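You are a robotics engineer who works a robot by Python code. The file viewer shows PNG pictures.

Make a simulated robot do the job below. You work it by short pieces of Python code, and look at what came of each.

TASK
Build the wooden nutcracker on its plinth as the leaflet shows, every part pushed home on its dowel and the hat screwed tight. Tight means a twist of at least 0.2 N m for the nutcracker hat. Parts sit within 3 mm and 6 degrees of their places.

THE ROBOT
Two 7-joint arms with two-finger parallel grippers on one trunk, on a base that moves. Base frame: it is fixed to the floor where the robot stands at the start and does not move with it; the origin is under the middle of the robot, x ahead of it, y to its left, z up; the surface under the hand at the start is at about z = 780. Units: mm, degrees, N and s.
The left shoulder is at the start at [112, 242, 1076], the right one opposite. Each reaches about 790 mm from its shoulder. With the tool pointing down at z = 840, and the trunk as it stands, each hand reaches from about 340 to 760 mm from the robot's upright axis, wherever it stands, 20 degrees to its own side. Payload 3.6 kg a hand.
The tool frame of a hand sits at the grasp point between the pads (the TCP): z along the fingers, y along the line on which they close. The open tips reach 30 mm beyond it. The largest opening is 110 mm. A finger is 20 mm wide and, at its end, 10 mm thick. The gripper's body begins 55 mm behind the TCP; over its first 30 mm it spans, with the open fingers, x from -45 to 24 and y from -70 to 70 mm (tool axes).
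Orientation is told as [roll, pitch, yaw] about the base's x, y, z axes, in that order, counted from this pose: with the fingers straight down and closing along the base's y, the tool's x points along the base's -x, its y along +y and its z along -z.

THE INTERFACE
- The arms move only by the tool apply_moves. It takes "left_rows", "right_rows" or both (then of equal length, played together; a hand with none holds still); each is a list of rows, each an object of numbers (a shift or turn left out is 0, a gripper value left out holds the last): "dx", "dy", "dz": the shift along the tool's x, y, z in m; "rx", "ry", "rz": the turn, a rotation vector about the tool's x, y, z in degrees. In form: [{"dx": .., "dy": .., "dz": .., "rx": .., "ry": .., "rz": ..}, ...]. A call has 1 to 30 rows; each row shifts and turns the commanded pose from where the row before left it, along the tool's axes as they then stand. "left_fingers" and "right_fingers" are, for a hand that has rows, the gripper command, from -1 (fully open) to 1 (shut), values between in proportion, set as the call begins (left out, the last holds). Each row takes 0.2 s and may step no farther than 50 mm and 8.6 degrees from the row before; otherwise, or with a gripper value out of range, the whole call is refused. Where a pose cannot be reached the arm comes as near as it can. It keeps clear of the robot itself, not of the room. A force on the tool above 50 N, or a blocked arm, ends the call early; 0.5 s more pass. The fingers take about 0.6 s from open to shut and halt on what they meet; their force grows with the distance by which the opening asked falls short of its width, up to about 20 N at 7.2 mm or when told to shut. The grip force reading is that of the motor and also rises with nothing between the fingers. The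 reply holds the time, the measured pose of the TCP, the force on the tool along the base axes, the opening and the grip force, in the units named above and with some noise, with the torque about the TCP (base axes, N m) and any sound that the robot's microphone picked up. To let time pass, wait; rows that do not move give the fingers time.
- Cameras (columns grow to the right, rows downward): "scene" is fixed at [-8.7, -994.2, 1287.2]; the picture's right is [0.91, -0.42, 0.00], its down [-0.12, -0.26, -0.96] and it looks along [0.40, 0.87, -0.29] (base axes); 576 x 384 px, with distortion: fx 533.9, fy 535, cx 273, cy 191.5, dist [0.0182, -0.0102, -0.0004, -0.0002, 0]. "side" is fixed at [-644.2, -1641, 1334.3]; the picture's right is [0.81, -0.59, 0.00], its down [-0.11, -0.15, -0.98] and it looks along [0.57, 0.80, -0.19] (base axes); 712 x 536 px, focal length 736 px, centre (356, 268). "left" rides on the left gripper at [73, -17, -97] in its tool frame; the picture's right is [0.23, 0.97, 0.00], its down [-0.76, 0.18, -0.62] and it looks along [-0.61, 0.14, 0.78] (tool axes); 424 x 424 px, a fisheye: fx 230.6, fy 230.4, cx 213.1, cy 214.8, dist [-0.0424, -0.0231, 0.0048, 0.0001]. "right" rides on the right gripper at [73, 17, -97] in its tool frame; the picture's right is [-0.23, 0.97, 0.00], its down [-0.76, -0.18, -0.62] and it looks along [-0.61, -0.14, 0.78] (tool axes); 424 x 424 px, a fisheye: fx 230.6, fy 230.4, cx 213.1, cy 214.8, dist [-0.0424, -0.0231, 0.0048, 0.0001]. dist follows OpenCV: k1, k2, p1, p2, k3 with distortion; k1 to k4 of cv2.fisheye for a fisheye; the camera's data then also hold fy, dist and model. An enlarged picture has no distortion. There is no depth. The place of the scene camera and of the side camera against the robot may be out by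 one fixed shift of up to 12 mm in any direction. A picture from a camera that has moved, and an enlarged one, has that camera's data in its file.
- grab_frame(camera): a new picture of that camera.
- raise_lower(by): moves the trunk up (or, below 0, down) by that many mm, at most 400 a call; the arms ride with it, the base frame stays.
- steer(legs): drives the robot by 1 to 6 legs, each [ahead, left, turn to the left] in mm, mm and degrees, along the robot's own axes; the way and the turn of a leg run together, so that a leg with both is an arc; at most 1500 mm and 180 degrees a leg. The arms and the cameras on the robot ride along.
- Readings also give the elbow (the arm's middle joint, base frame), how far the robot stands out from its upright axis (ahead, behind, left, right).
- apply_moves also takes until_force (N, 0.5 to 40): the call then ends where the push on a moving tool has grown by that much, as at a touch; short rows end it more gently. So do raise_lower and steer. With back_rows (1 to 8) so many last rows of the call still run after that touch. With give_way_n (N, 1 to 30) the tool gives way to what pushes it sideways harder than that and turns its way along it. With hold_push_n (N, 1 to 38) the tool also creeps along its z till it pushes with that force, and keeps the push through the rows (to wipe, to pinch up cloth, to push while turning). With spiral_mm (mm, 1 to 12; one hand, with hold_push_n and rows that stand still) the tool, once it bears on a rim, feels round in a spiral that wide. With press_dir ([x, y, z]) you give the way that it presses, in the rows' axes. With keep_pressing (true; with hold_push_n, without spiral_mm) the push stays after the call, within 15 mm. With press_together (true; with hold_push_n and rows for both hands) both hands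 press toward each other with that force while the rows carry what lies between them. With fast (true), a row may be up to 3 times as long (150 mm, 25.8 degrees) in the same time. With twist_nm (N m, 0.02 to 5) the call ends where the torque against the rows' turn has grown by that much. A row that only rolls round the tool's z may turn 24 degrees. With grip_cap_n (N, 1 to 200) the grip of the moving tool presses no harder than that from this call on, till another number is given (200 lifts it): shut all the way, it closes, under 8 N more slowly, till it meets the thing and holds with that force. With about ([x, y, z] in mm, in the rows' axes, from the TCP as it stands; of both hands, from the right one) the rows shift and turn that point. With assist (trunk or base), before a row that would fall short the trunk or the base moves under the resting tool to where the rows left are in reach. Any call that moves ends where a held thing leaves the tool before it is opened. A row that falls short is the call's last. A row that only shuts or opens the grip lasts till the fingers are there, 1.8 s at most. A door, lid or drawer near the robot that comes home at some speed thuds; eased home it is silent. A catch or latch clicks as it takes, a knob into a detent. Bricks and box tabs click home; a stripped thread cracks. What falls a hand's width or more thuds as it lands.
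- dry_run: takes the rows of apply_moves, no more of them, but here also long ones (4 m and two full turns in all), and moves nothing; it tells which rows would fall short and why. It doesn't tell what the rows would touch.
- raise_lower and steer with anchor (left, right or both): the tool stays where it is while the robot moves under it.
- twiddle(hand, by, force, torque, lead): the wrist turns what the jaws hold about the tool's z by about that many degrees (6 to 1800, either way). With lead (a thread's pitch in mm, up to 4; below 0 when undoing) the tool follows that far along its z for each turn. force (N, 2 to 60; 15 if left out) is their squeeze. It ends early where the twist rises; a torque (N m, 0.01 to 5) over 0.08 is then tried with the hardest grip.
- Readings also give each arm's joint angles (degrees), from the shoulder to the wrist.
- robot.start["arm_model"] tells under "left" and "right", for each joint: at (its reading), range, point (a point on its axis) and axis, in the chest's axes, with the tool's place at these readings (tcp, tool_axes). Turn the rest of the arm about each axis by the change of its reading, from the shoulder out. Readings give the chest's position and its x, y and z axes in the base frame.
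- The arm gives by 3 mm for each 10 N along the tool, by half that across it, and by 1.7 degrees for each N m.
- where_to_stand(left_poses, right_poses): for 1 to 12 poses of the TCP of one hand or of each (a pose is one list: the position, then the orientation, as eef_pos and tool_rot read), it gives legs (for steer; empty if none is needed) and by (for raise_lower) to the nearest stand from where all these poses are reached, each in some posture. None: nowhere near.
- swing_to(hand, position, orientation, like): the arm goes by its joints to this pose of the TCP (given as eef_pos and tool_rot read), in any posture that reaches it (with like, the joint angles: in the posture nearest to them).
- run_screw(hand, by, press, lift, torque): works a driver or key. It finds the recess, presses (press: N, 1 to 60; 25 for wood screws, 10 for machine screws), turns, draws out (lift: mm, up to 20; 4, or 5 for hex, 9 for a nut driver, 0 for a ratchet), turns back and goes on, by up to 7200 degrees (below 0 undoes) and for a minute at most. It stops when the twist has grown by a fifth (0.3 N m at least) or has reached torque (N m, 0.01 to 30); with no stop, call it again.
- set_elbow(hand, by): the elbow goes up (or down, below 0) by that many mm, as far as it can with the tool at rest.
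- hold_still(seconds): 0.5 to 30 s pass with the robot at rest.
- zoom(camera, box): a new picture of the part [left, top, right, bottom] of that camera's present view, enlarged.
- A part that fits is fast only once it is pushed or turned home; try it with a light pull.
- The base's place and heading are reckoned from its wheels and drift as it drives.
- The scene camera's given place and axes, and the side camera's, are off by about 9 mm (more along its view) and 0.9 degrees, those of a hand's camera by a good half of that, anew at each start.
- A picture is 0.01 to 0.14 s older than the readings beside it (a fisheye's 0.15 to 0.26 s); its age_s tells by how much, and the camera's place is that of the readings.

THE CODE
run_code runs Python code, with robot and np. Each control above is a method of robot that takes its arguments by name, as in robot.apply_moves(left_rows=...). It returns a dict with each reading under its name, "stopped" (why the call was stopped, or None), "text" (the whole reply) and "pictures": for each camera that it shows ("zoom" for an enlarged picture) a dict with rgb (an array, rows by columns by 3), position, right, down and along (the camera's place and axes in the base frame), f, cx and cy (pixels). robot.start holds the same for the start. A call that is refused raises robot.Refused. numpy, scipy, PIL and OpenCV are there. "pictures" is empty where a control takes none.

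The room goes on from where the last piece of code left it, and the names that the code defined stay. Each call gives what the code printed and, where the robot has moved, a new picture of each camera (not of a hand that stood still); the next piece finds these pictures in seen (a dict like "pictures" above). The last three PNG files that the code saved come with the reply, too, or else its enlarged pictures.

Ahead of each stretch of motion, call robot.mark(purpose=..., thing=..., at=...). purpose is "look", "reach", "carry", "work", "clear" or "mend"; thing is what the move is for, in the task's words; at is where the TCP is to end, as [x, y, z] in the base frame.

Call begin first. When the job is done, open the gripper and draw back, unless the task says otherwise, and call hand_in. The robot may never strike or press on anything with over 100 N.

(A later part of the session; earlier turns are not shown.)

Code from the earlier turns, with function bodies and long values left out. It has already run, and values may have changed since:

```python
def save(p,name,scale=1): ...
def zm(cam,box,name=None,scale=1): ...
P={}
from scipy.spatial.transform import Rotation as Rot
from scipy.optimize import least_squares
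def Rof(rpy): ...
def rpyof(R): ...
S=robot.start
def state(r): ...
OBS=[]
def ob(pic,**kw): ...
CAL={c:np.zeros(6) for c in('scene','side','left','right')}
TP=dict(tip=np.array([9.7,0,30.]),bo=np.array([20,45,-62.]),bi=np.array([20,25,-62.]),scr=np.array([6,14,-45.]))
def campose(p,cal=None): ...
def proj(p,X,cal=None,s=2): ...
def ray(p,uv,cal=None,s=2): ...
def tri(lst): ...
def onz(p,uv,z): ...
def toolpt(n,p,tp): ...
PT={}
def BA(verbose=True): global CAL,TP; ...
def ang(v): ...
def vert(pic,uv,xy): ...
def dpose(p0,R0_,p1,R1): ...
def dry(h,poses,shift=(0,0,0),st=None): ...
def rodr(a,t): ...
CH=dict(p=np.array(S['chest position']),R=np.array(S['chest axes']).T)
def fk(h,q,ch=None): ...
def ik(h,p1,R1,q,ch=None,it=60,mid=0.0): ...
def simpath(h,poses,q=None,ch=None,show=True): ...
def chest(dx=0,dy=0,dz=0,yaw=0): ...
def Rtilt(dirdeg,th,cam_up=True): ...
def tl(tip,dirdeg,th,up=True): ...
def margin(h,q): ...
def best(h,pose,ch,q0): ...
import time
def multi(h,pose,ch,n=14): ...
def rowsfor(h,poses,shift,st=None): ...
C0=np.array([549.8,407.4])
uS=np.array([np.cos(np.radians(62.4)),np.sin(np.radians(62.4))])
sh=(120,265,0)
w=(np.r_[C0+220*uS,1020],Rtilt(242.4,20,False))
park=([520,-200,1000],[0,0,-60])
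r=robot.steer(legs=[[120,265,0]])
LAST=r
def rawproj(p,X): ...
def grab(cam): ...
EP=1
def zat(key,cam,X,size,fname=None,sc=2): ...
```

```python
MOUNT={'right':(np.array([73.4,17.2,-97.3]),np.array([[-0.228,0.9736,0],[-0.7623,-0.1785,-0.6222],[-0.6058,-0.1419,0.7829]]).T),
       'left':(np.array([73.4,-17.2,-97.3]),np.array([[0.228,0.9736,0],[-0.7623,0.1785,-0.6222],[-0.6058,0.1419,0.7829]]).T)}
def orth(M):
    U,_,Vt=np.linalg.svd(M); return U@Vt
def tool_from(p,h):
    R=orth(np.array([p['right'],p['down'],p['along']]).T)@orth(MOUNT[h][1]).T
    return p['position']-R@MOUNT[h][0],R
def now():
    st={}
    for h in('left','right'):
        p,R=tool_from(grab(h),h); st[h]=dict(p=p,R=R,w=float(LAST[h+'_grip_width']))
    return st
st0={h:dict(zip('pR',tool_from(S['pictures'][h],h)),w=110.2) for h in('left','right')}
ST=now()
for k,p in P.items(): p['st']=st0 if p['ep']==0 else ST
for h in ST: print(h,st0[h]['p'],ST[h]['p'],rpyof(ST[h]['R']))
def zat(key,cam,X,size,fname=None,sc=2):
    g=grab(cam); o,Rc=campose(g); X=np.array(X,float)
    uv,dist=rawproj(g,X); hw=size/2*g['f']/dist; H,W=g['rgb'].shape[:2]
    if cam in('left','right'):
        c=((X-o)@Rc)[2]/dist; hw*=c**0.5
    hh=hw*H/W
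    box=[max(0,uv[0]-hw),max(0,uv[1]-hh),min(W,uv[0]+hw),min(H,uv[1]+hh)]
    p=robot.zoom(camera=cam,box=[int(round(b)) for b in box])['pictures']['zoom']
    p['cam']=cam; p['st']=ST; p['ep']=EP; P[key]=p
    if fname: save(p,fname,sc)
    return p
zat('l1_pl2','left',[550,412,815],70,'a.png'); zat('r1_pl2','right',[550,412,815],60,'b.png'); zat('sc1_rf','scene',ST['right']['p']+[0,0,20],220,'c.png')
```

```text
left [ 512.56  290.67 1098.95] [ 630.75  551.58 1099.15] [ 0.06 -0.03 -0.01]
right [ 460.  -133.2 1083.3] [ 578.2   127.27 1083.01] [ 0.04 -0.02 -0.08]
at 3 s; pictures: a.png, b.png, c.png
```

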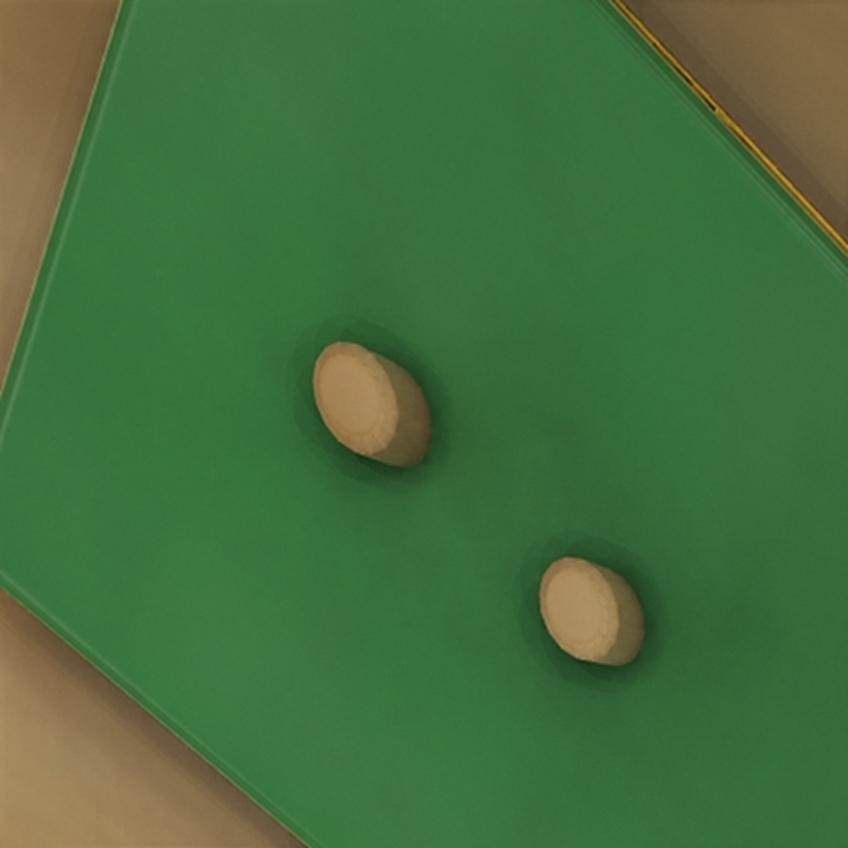

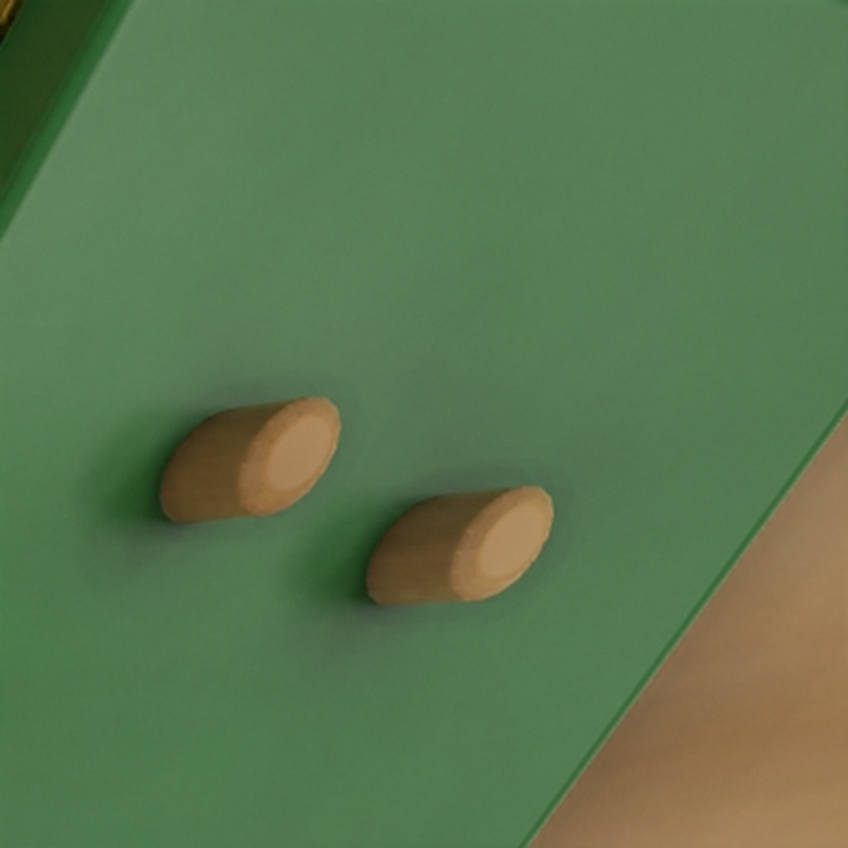

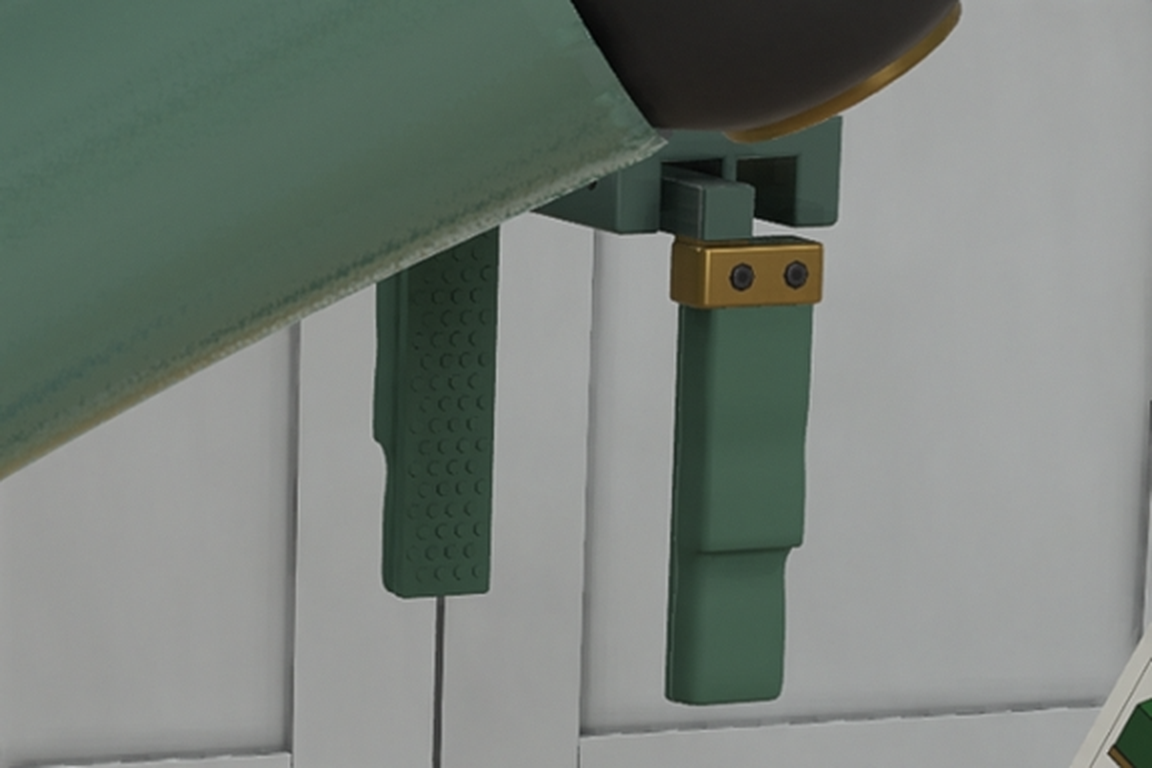

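```python
zat('r1_far','right',[605,-135,850],110,'a.png'); zat('r1_hat','right',[610,45,850],130,'b.png'); zat('si1_rf','side',ST['right']['p']+[0,0,20],220,'c.png')
```

```text
at 3 s; pictures: a.png, b.png, c.png
```

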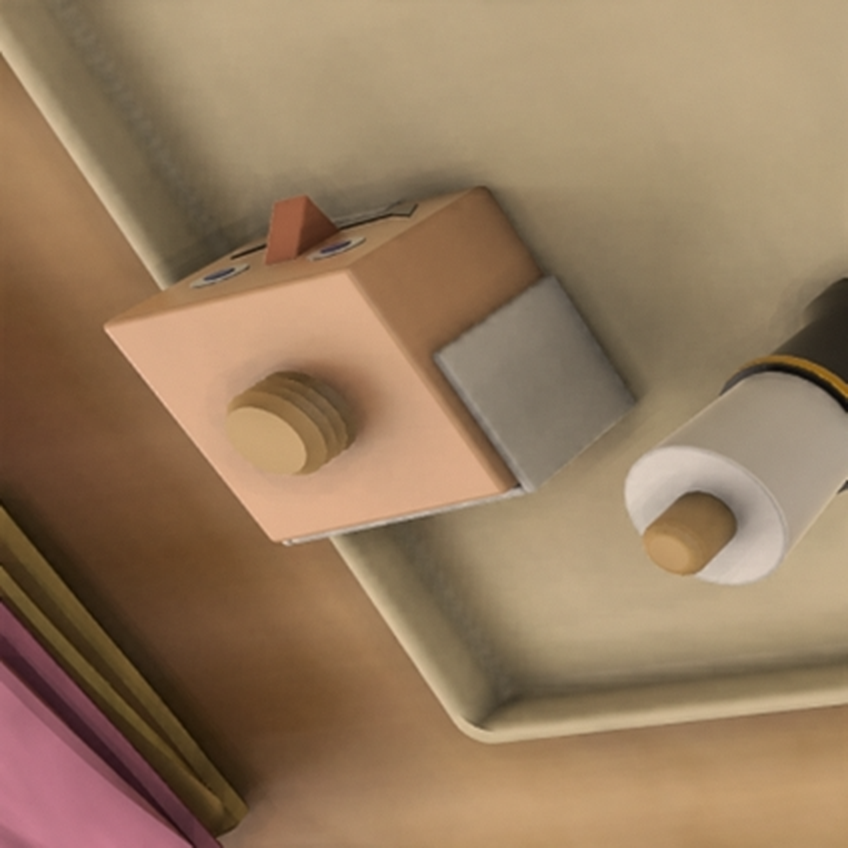

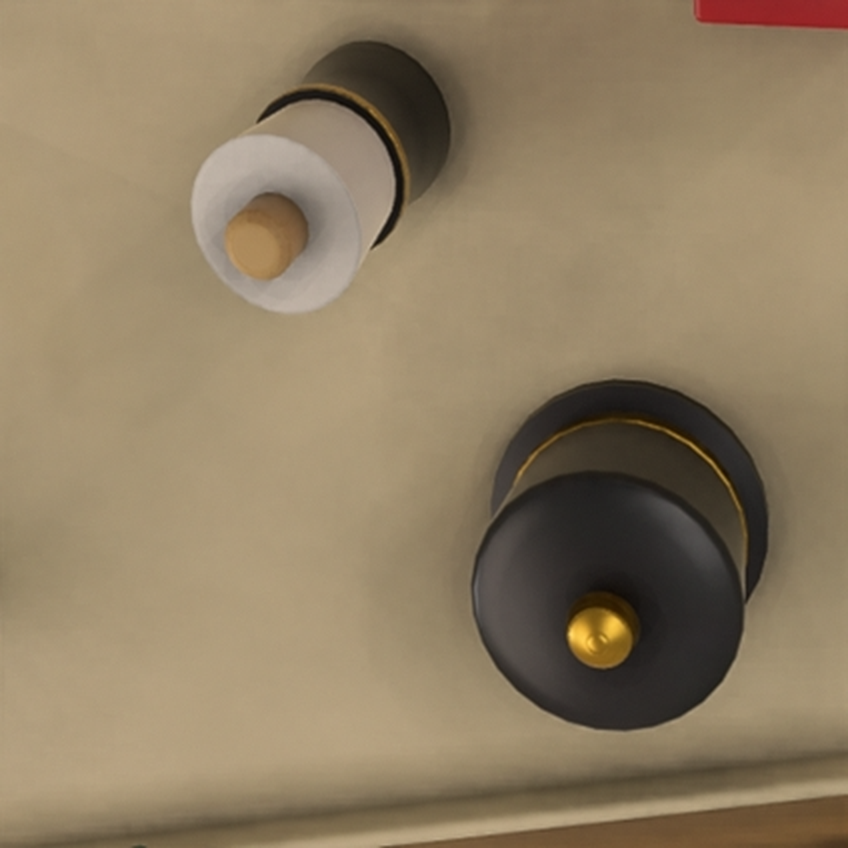

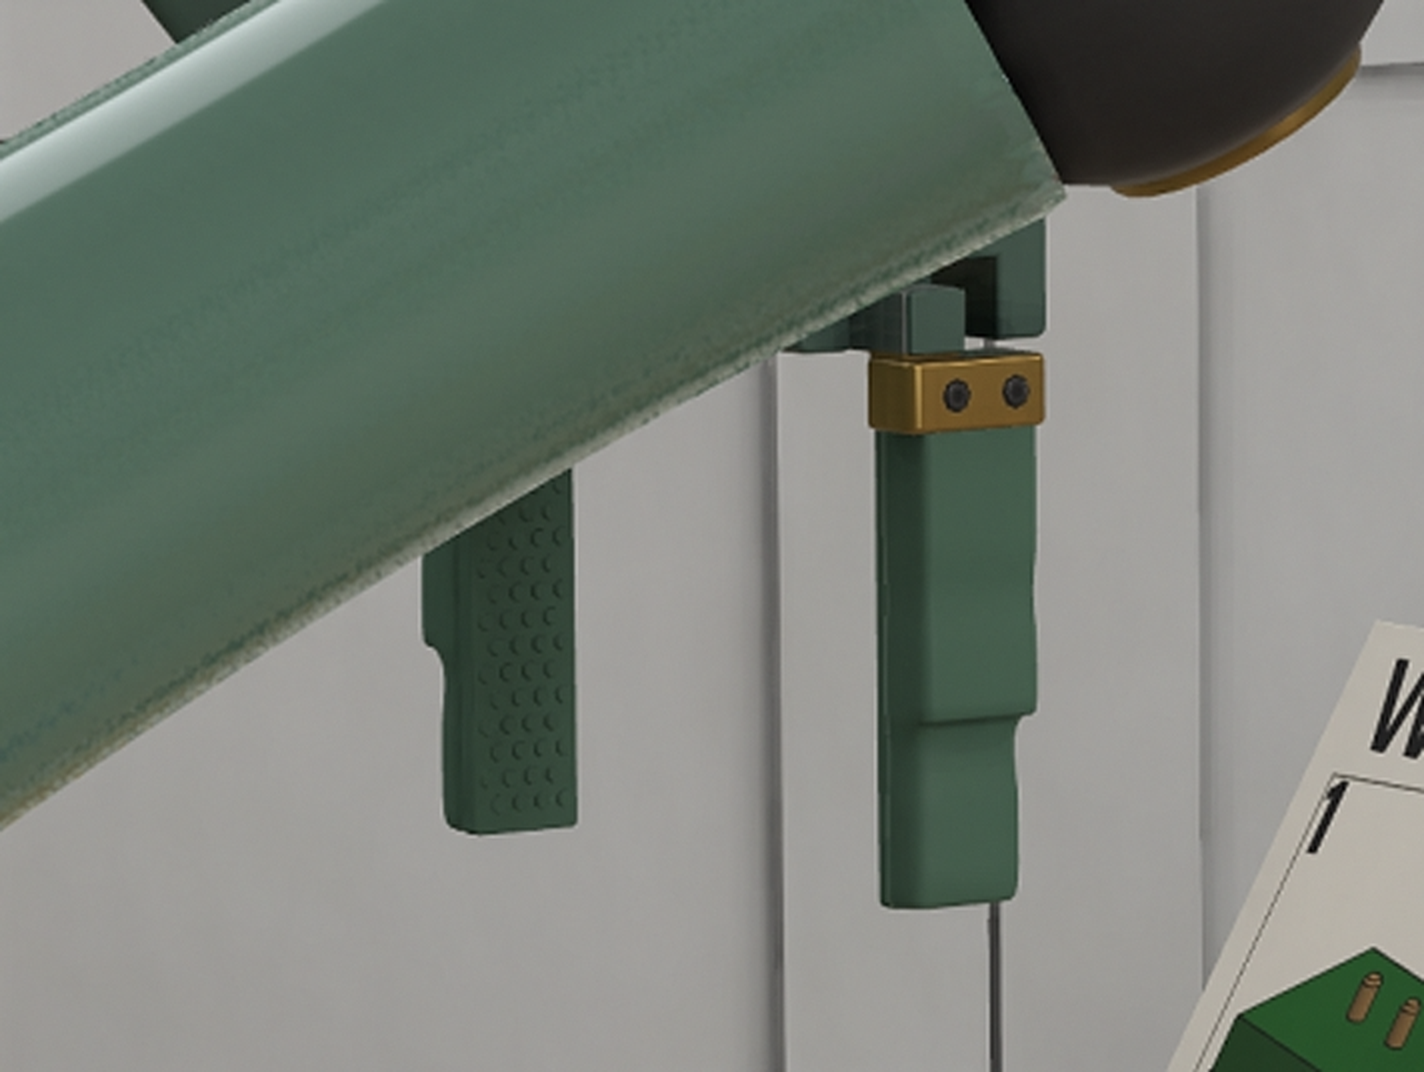

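```python
ob('l1_pl2',dA=(349,396),dB=(574,607)); ob('r1_pl2',dA=(299,453),dB=(510,540))
ob('r1_pl',gNL=(167,507),gNR=(29,770))
ob('r1_t',T1=(649,394),T2=(647,531),t1NL=(579,326),t1FL=(723,333),t1FR=(718,432),t1NR=(581,428),t2NL=(584,489),t2FL=(715,492),t2FR=(710,581),t2NR=(585,576),a1ni=(270,384),a1no=(337,373),a1fo=(356,469),a1fi=(298,477),a2ni=(34,423),a2no=(99,413),a2fo=(130,504),a2fi=(73,512))
ob('r1_far',H=(266,440),hFR=(104,327),hFL=(350,268),hBR=(277,542),hBL=(518,488),L2=(668,551))
ob('r1_hat',L1=(253,247),hat=(597,643))
ob('sc1_rf',R_scr_p_m=(742,276),R_scr_m_m=(796,274),R_tip_p_p=(405,598),R_tip_m_p=(490,592))
ob('si1_rf',R_scr_p_m=(957,395),R_scr_m_m=(1016,390),R_tip_p_p=(479,835),R_tip_m_p=(578,825))
OBS[:]=[o for o in OBS if not(o[0] in('l_far','r_leg1'))]
CAL['T0']=np.zeros(6)
def T0of(cal):
    t=cal['T0']; Rz=Rot.from_euler('z',t[2],degrees=True).as_matrix(); c=np.array([120,260,0.])
    return Rz,c+np.array([t[0],t[1],0])-Rz@c
def campose(p,cal=None):
    cal=cal or CAL; c=cal[p['cam']]
    if 'Rn' not in p: p['Rn']=orth(np.array([p['right'],p['down'],p['along']]).T)
    Rn=p['Rn']; o,R=p['position']+Rn@c[:3], Rn@Rot.from_rotvec(np.radians(c[3:])).as_matrix()
    if p['cam'] in('scene','side') or p.get('ep',1)==0:
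        Rz,t=T0of(cal); o,R=Rz@o+t,Rz@R
    return o,R
def toolpt(n,p,tp,cal=None):
    h,k,sx,sy=n.split('_'); st=p['st']['left' if h=='L' else 'right']; v=tp[k].copy()
    if k in('tip','scr'): v[1]+=st['w']/2
    v[0]*=1 if sx=='p' else -1; v[1]*=1 if sy=='p' else -1
    X=st['p']+st['R']@v
    if p['ep']==0: Rz,t=T0of(cal or CAL); X=Rz@X+t
    return X
from scipy.sparse import lil_matrix
def BA(verbose=True):
    names=sorted({n for _,n,_ in OBS if n[:2] not in('L_','R_')})
    names=[n for n in names if sum(1 for o in OBS if o[1]==n)>=2]
    for n in names:
        if n not in PT: PT[n]=tri([(p,uv) for p,m,uv in OBS if m==n])
    obs=[o for o in OBS if o[1] in names or o[1][:2] in('L_','R_')]
    cs=list(CAL);ts=list(TP)
    x0=np.concatenate([CAL[c] for c in cs]+[TP[t] for t in ts]+[PT[n] for n in names])
    def un(x):
        cal={c:x[6*i:6*i+6] for i,c in enumerate(cs)}; k=6*len(cs)
        tp={t:x[k+3*i:k+3*i+3] for i,t in enumerate(ts)}; k+=3*len(ts)
        return cal,tp,{n:x[k+3*i:k+3*i+3] for i,n in enumerate(names)}
    def res(x):
        cal,tp,pt=un(x); r=[]; cp={}
        for pic,n,uv in obs:
            p=P[pic]
            if pic not in cp: cp[pic]=campose(p,cal)
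            o,Rc=cp[pic]
            X=toolpt(n,p,tp,cal) if n[:2] in('L_','R_') else pt[n]
            q=(X-o)@Rc; e=2*(p['f']*q[:2]/q[2]+[p['cx'],p['cy']])-uv
            r.append(e/np.hypot(1.5,0.15*2*p['f']/q[2]))
        for c in cs:
            s=(8,0.7) if c in('scene','side') else (10,1) if c=='T0' else (3.5,0.4)
            r.append(cal[c]/np.repeat(s,3))
        r.append((tp['tip']-[9.7,0,30])/[0.5,0.5,0.5])
        return np.concatenate(r)
    sol=least_squares(res,x0,loss='soft_l1',max_nfev=25)
    cal,tp,pt=un(sol.x); CAL.update({c:v.copy() for c,v in cal.items()}); TP.update({c:v.copy() for c,v in tp.items()}); PT.update({c:v.copy() for c,v in pt.items()})
    r=res(sol.x)[:2*len(obs)].reshape(-1,2)
    if verbose:
        print('rms',np.sqrt((r**2).mean()))
        for o,e in zip(obs,r):
            if np.linalg.norm(e)>2.5: print('  big',o[0],o[1],e)
        for c in cs: print(c,CAL[c])
        print(TP)
t0=time.time(); BA(); print(time.time()-t0)
for n in ['dA','dB','L1','L2','T1','T2','H','hat','gNL','gNR','t1NL','t2FR','th']: print(n,PT[n])
```

```text
rms 0.6819265492263812
  big si_torso a1fo [ 3.25 -0.8 ]
  big r1_t t2FL [-0.87  3.09]
  big r1_t a1fo [ 3.4  -2.42]
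  big r1_t a2fo [ 1.88 -2.24]
  big r1_far hBL [-0.16  2.66]
scene [ 0.59  0.57  3.51 -0.41 -0.01 -0.79]
side [-1.14 -0.    0.32 -0.17 -0.25  0.68]
left [ 3.11 -0.01  1.4   0.03  0.03  0.69]
right [-1.31  3.9   4.68  0.22  0.08  0.07]
T0 [ 1.32  4.1   0.06 -0.   -0.   -0.  ]
{'tip': array([ 9.64,  0.85, 29.87]), 'bo': array([ 23.23,  45.99, -64.55]), 'bi': array([ 23.18,  25.23, -64.55]), 'scr': array([  5.51,  15.99, -49.07])}
18.214357137680054
dA [542.89 401.17 819.68]
dB [556.71 427.6  819.63]
L1 [561.42  33.21 872.32]
L2 [618.25 -98.68 872.1 ]
T1 [511.08 135.97 871.03]
T2 [541.64 127.38 870.96]
H [ 594.5  -180.22  839.17]
hat [644.44  55.89 844.97]
gNL [479.1  388.55 785.52]
gNR [569.21 341.94 785.3 ]
t1NL [492.85 120.99 859.46]
t2FR [560.33 142.81 858.95]
th [497.66 139.76 845.92]
at 3 s; pictures: none, as the robot has not moved
```

```python
CMD={h:(ST[h]['p'].copy(),ST[h]['R'].copy()) for h in ST}
def toR(o): return Rof(o) if np.ndim(o)==1 else np.array(o)
def slerpR(Ra,Rb,t): return Ra@Rot.from_rotvec(Rot.from_matrix(Ra.T@Rb).as_rotvec()*t).as_matrix()
def dense(start,wps,blend=40):
    W=[start]+[(np.array(w[0],float),toR(w[1])) for w in wps]; B=[0]+[(w[2] if len(w)>2 else blend) for w in wps]; B[-1]=0
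    def lerp(a,b,t): return (a[0]+(b[0]-a[0])*t,slerpR(a[1],b[1],t))
    L=[max(np.linalg.norm(W[i+1][0]-W[i][0]),1e-6) for i in range(len(W)-1)]; out=[]
    for i in range(len(W)-1):
        t0=min(B[i]/L[i],0.5); t1=1-min(B[i+1]/L[i],0.5)
        out+=[lerp(W[i],W[i+1],t) for t in np.linspace(t0,t1,25)]
        if i<len(W)-2 and B[i+1]>0:
            a=lerp(W[i],W[i+1],t1); c=lerp(W[i+1],W[i+2],min(B[i+1]/L[i+1],0.5))
            out+=[lerp(lerp(a,W[i+1],t),lerp(W[i+1],c,t),t) for t in np.linspace(0,1,20)[1:-1]]
    return out
def arclen(D,v,w):
    return np.r_[0,np.cumsum([max(np.linalg.norm(b[0]-a[0])/v,np.degrees(Rot.from_matrix(a[1].T@b[1]).magnitude())/w)+1e-9 for a,b in zip(D,D[1:])])]
def prof(n,ease):
    wts=np.ones(n)
    if ease:
        for i in range(n): wts[i]=min(1,(i+1)/2.5,(n-i)/3.0)
    return wts
def nrows(T,ease):
    n=1
    while prof(n,ease).sum()<T*(prof(n,ease).max()): n+=1
    return n
def sample(D,s,n,ease):
    wts=prof(n,ease); ss=np.cumsum(wts)/wts.sum()*s[-1]; out=[]
    for x in ss:
        i=min(max(np.searchsorted(s,x)-1,0),len(D)-2); t=min(1,(x-s[i])/(s[i+1]-s[i]))
        out.append((D[i][0]+(D[i+1][0]-D[i][0])*t,slerpR(D[i][1],D[i+1][1],t)))
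    return out
def mkrows(start,poses):
    rows=[]; p,R=start
    for q,R1 in poses: rows.append({k:float(v) for k,v in dpose(p,R,q,R1).items()}); p,R=q,R1
    return rows
def plan(v=45,w=8,ease=True,blend=40,**hands):
    D={h:dense(CMD[h],wps,blend) for h,wps in hands.items()}; s={h:arclen(D[h],v,w) for h in D}
    n=max(nrows(s[h][-1],ease) for h in D)
    return {h:sample(D[h],s[h],n,ease) for h in D}
def gval(w): return float(np.clip(1-w/55,-1,1))
def show(r,hs=('left','right')):
    print('t',r['time'],'stopped:',r['stopped'])
    for h in hs:
        print(' ',h,'pos',ST[h]['p'],'rot',rpyof(ST[h]['R']),'err',ST[h]['p']-CMD[h][0],'F',r[h+'_ft_force'],'T',r[h+'_ft_torque'],'w',r[h+'_grip_width'],'gf',r[h+'_finger_force'],'q',np.round(r[h+'_joint angles']).astype(int).tolist())
    std=('time','left_','right_','trunk travel','robot x','stands out','chest ')
    for l in r['text'].split('\n'):
        if l.strip() and not l.startswith(std): print('  >',l)
def after(r,hs=('left','right'),resync=()):
    global LAST,ST
    LAST=r; ST=now(); CH.update(p=np.array(r['chest position']),R=np.array(r['chest axes']).T)
    show(r,hs)
    for h in resync: CMD[h]=(ST[h]['p'].copy(),ST[h]['R'].copy())
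def dryplan(pl):
    n=len(next(iter(pl.values()))); k=int(np.ceil(n/30))
    idx=sorted(set(list(range(k-1,n,k))+[n-1]))
    return robot.dry_run(**{h+'_rows':mkrows(CMD[h],[pl[h][i] for i in idx]) for h in pl})['text']
def run(pl,fingers={},still=0,**kw):
    n=len(next(iter(pl.values()))); assert n+still<=30,n
    a={h+'_rows':mkrows(CMD[h],pl[h])+[{'dx':0.0}]*still for h in pl}
    a.update({h+'_fingers':g for h,g in fingers.items()})
    r=robot.apply_moves(**a,**kw)
    for h in pl: CMD[h]=pl[h][-1]
    after(r,tuple(pl),resync=tuple(pl) if (r['stopped'] or 'hold_push_n' in kw or 'give_way_n' in kw) else ())
    return r
C0=(PT['dA']+PT['dB'])[:2]/2
for tcp,d,th in[((520,650,1010),275,20),((540,660,1000),268,20),((600,640,1010),258,20)]:
    pl=plan(right=[(np.r_[PT['L1'][:2],960],[0,0,0]),(np.r_[PT['L1'][:2],912],[0,0,0])],left=[(tcp,Rtilt(d,th,False))])
    print(len(pl['right']),dryplan(pl))
```

```text
13 every row is in reach
14 every row is in reach
15 every row is in reach
at 3 s; pictures: scene, side
```

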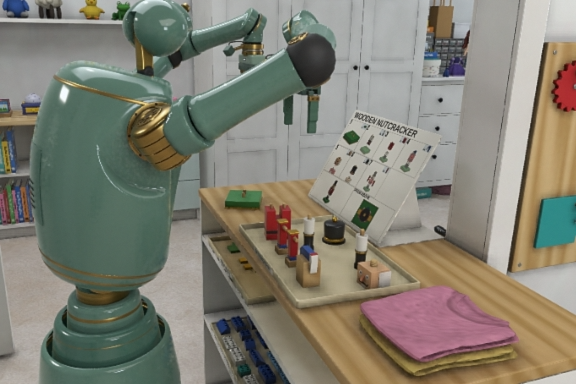

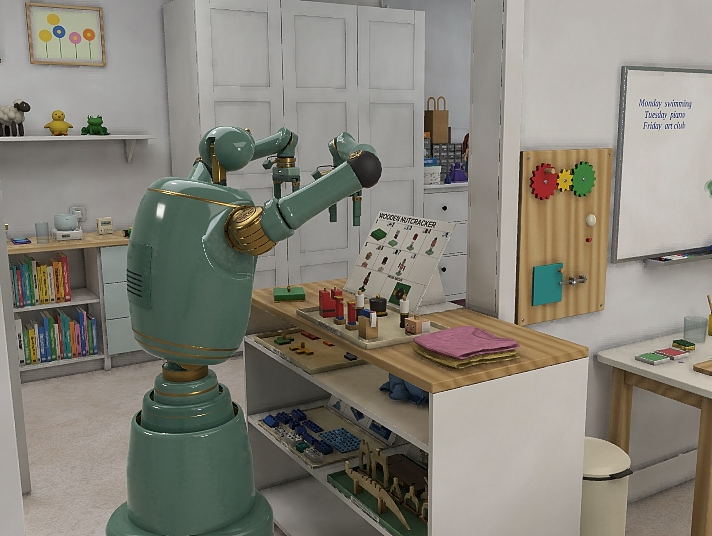

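```python
for tcp,d,th in[((530,640,1065),272,20),((530,650,1045),272,20),((520,650,1010),275,20)]:
    pl=plan(right=[(np.r_[PT['L1'][:2],960],[0,0,0]),(np.r_[PT['L1'][:2],912],[0,0,0])],left=[(tcp,Rtilt(d,th,False))])
    t=dryplan(pl); print(tcp,t)
    if t.startswith('every'): break
robot.mark(purpose='reach',thing='leg',at=[561,33,862])
r=run(pl,fingers={'right':gval(52)})
zat('r2_leg','right',PT['L1']-[0,0,20],110,'a.png'); zat('l2_pl','left',[550,414,815],130,'b.png'); zat('sc2','scene',PT['L1']+[0,0,30],200,'c.png')
print(proj(P['r2_leg'],PT['L1']),proj(P['l2_pl'],[PT['dA'],PT['dB']]))
```

```text
(530, 640, 1065) left hand would fall short: row 12, 13 (row 12: joint 1, 5 at its end (1 is at the shoulder); short by 7.0 mm and 6.0 degrees; another posture of the arm reaches the last pose; with assist the robot looks for a place from which the rows are in reach)
(530, 650, 1045) every row is in reach
t 6.4 stopped: None
  right pos [560.25  32.79 913.12] rot [-0.04  0.15  0.05] err [-1.16 -0.42  1.12] F [0.5, 0.2, 0.0] T [-0.01, -0.03, 0.03] w 51.9 gf 0.0 q [122, 55, -106, 124, -113, 100, -144]
  left pos [ 531.27  645.53 1044.8 ] rot [ -0.02 -19.74 -85.93] err [ 1.27 -4.47 -0.2 ] F [-0.8, -0.9, -1.0] T [-0.03, -0.03, -0.03] w 110.4 gf 0.0 q [166, 83, -128, 111, 163, -122, -12]
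  > left hand out of reach, approached as far as the arm can: row 14 (row 14: joint 1, 5 at its end (1 is at the shoulder); short by 4.0 mm and 2.0 degrees)
  > left joints allow a turn about the tool's z of: [160.0, -180.0]
  > right joints allow a turn about the tool's z of: [350.0, -30.0]
[421.03 542.55] [[370.92 508.8 ]
 [491.96 423.  ]]
at 6 s; pictures: scene, right, left, side, a.png, b.png, c.png
```

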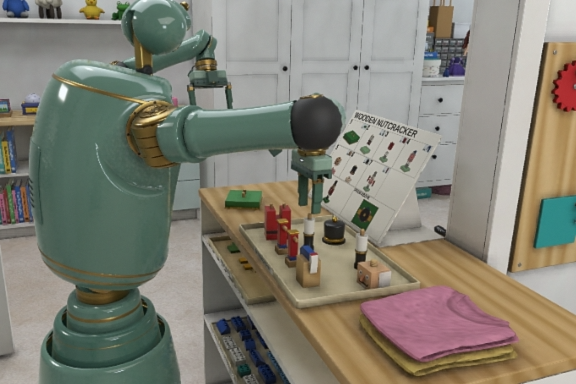

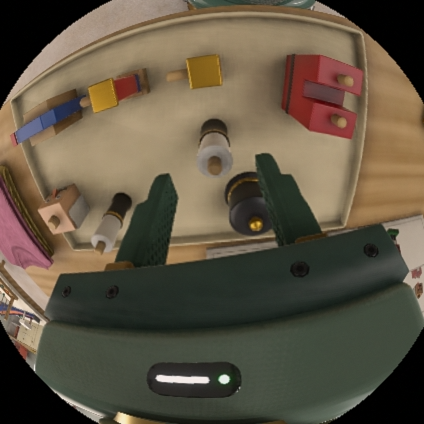

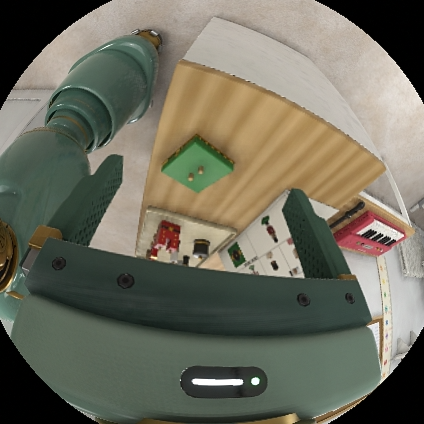

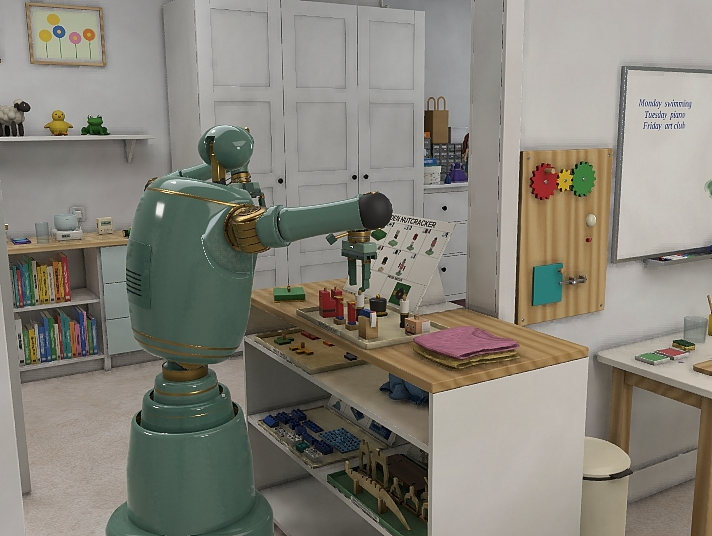

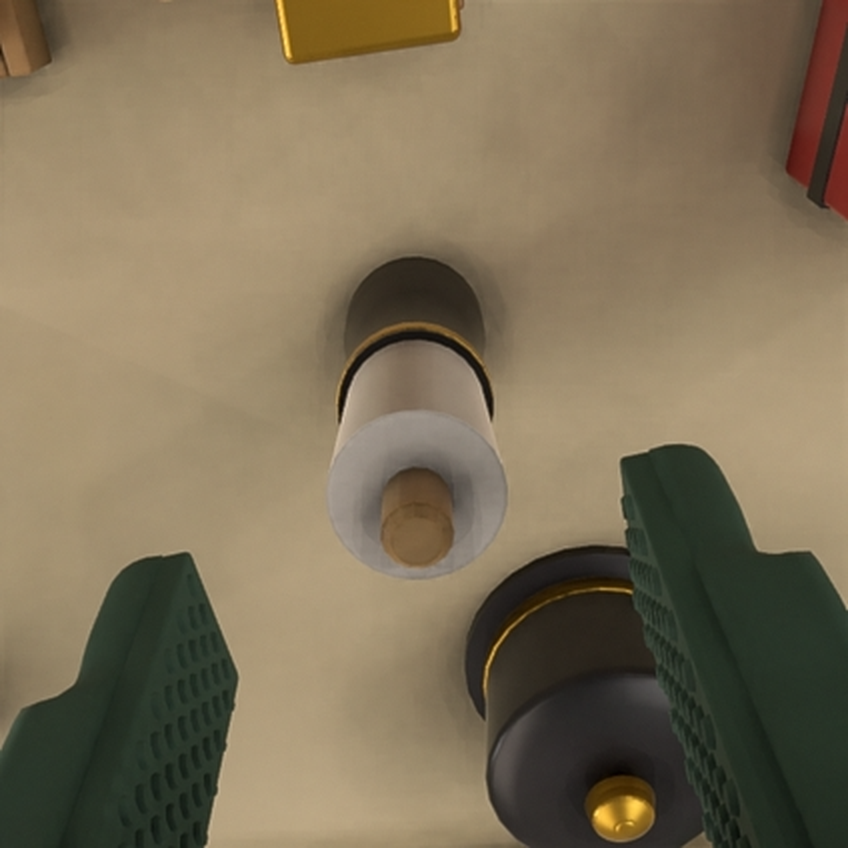

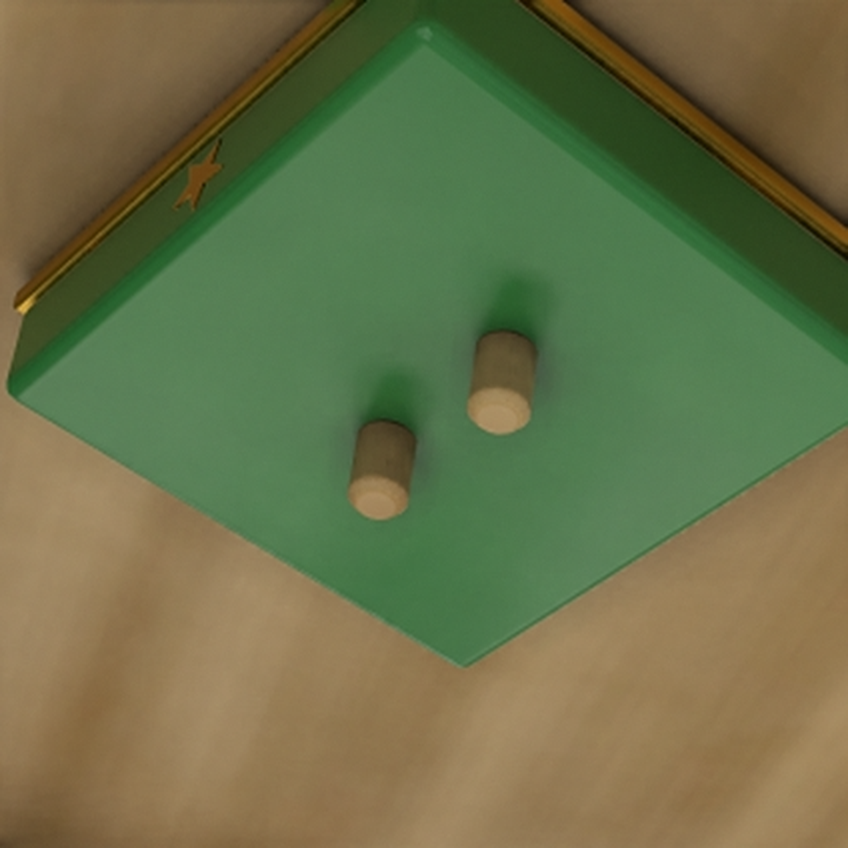

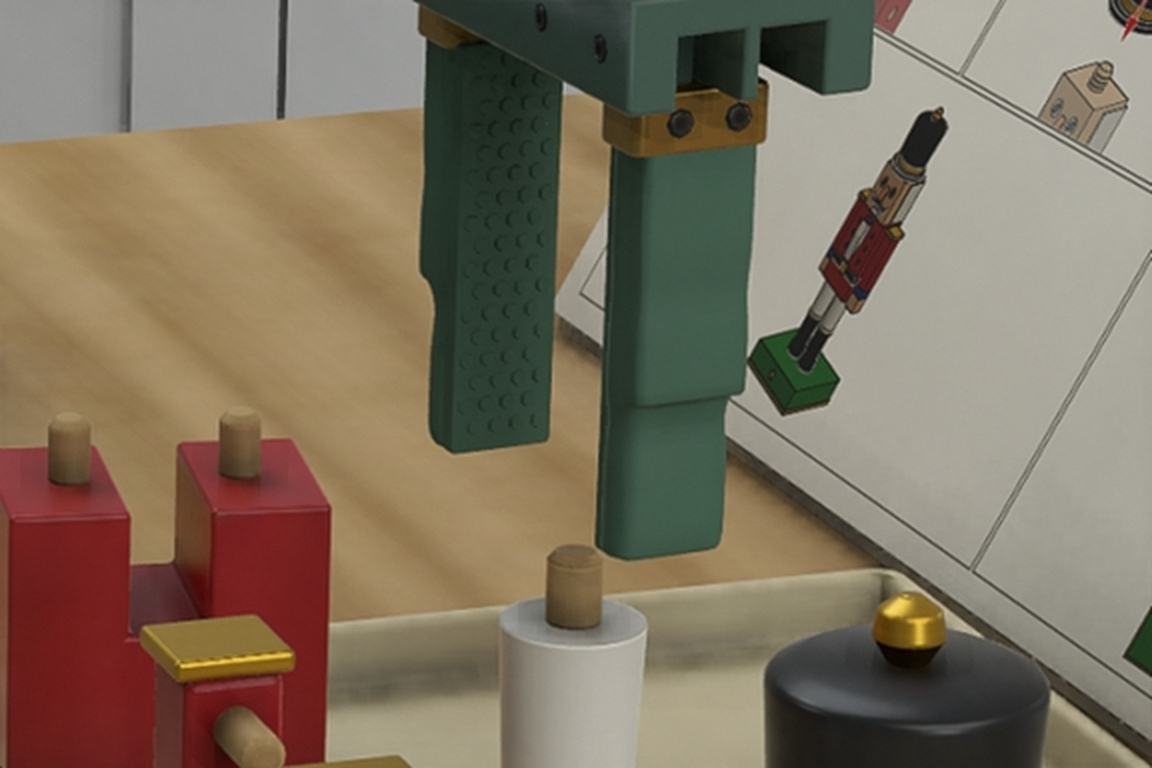

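```python
CMD['left']=(ST['left']['p'].copy(),ST['left']['R'].copy())
ob('r2_leg',L1=(418,538),hat=(626,826),R_tip_p_p=(621,459),R_tip_p_m=(189,552),R_tip_m_m=(239,679))
ob('l2_pl',dA=(378,502),dB=(499,415))
ob('sc2',L1=(574,552),T1=(69,419),T2=(240,413),hat=(910,595),R_scr_p_m=(680,122),R_scr_m_m=(738,117),R_tip_p_p=(452,453),R_tip_m_p=(548,441),R_bo_p_m=(600,47),R_bi_p_m=(541,17))
BA()
for n in ['dA','dB','L1','L2','T1','T2','H','hat']: print(n,PT[n])
zat('r2_t','right',[526,131,860],90,'a.png'); zat('r2_l2','right',[606,-135,850],100,'b.png'); zat('r2_a','right',[490,-10,860],130,'c.png')
print(now()['right']['p'])
```

```text
rms 0.6893810822781468
  big si_torso a1fo [ 3.26 -0.82]
  big r1_t t2FL [-0.99  3.05]
  big r1_t a1fo [ 3.33 -2.52]
  big r1_t a2fo [ 1.89 -2.31]
  big r1_far hBL [-0.16  2.56]
scene [-0.88  0.96  2.36 -0.41  0.07 -0.85]
side [-3.64  1.48 -2.07 -0.13 -0.17  0.6 ]
left [ 3.22 -0.43  1.51 -0.11 -0.02  0.72]
right [-1.24  3.61  4.75  0.15  0.03  0.11]
T0 [ 1.    4.1   0.05  0.   -0.   -0.  ]
{'tip': array([ 9.65,  0.86, 30.05]), 'bo': array([ 23.44,  45.94, -64.39]), 'bi': array([ 23.32,  25.24, -64.35]), 'scr': array([  5.52,  15.74, -48.9 ])}
dA [543.45 401.28 819.05]
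dB [557.33 427.78 818.91]
L1 [561.34  32.92 871.89]
L2 [618.24 -99.07 871.85]
T1 [511.17 135.87 870.62]
T2 [541.8  127.21 870.61]
H [ 594.41 -180.69  838.88]
hat [644.52  55.59 844.7 ]
[560.25  32.79 913.12]
at 6 s; pictures: a.png, b.png, c.png
```

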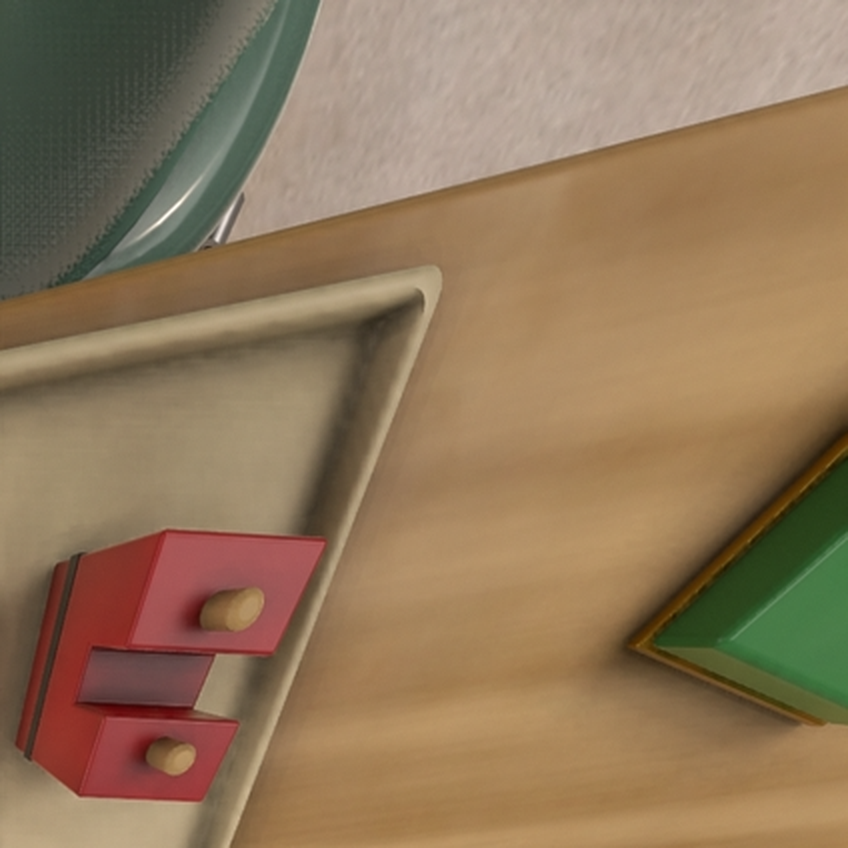

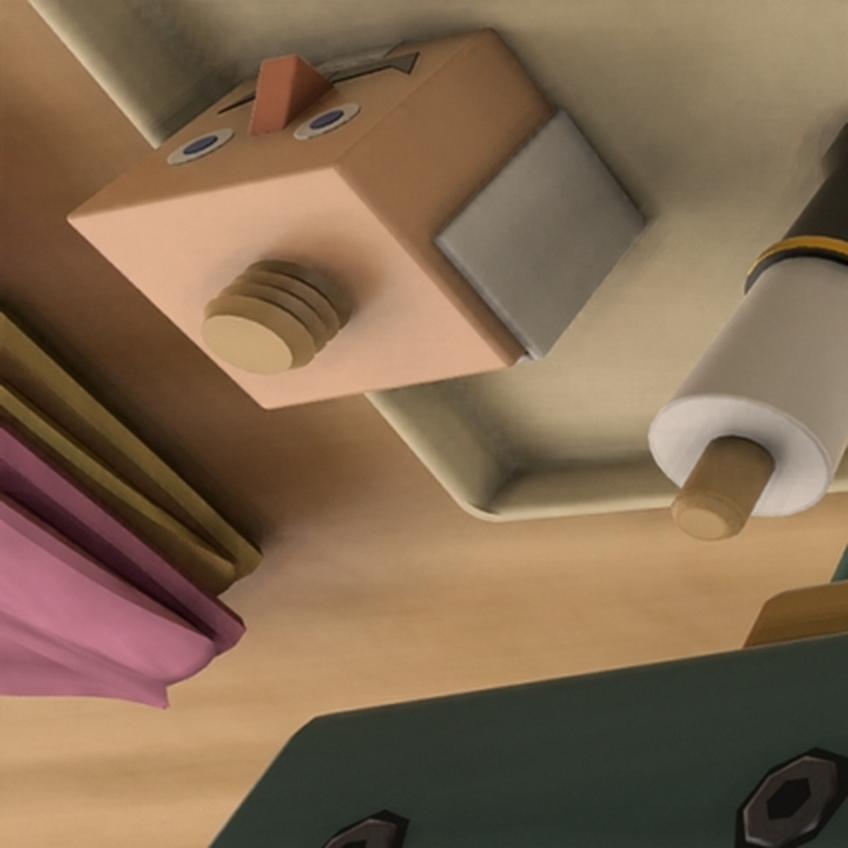

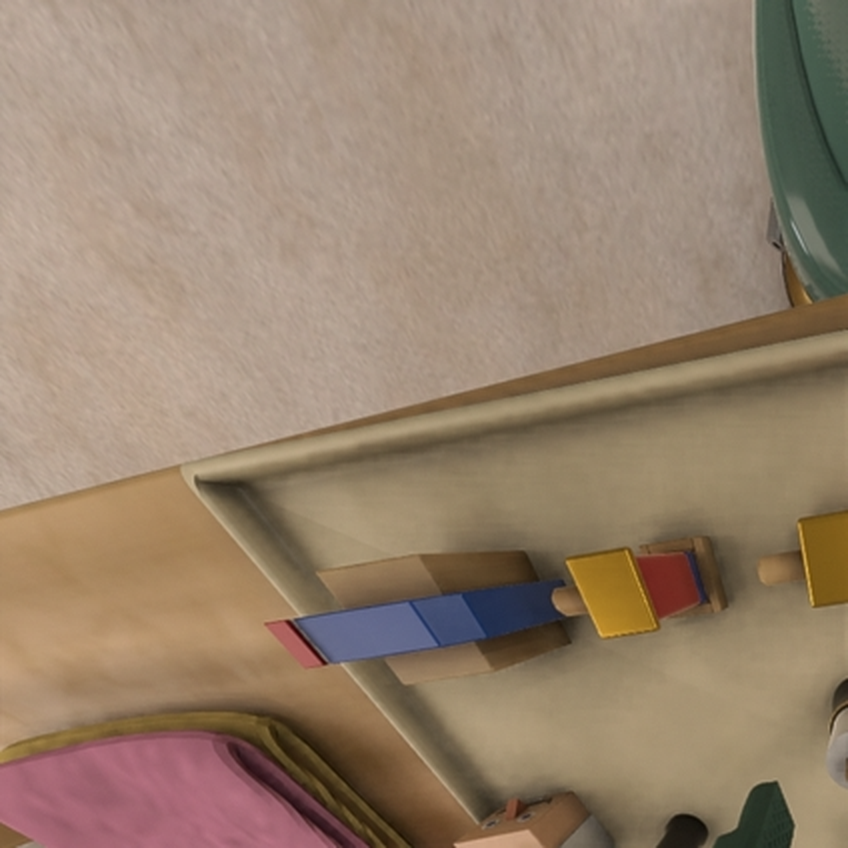

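```python
ob('r2_t',T1=(249,605),T2=(181,758),t1NL=(163,530),t1FL=(326,537),t1FR=(275,655),t1NR=(128,649),t2NL=(104,716),t2FL=(239,720),t2FR=(199,801),t2NR=(79,796),gNR=(630,648))
ob('r2_l2',H=(247,345),hFR=(68,218),hFL=(335,166),hBR=(267,409),L2=(703,521))
ob('r2_a',jFn=(265,623),jFf=(304,667),jBn=(288,620),jBf=(327,664),jCn=(411,601),jCf=(440,646),jDn=(463,592),sFn=(317,572),sBn=(419,555),sFf=(406,685))
robot.mark(purpose='reach',thing='leg',at=[561,33,858])
r=run(plan(v=22,right=[(np.r_[PT['L1'][:2],858],[0,0,0])]))
def grip(h,g=1.0,**kw):
    r=robot.apply_moves(**{h+'_rows':[{'dx':0.0}],h+'_fingers':g},**kw); after(r,(h,)); return r
if not r['stopped']:
    r=grip('right')
    zat('r3_leg','right',PT['L1']-[0,0,30],80,'a.png'); zat('sc3','scene',PT['L1']+[0,0,-30],150,'b.png')
    print(proj(P['r3_leg'],PT['L1']),proj(P['sc3'],PT['L1']))
```

```text
t 7.6 stopped: None
  right pos [561.02  31.92 858.2 ] rot [-0.07  0.17  0.03] err [-0.32 -1.01  0.2 ] F [-0.2, 0.7, -0.2] T [0.02, 0.0, -0.02] w 51.9 gf 0.2 q [115, 54, -108, 124, -118, 94, -140]
  > right joints allow a turn about the tool's z of: [340.0, -30.0]
t 8.6 stopped: None
  right pos [560.35  31.64 859.33] rot [0.15 0.1  0.07] err [-0.99 -1.28  1.33] F [0.4, 0.0, 0.7] T [0.05, -0.01, 0.02] w 24.8 gf 20.3 q [115, 55, -108, 124, -118, 94, -140]
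  > right joints allow a turn about the tool's z of: [340.0, -30.0]
[422.33 631.64] [583.63 173.41]
at 9 s; pictures: scene, right, side, a.png, b.png
```

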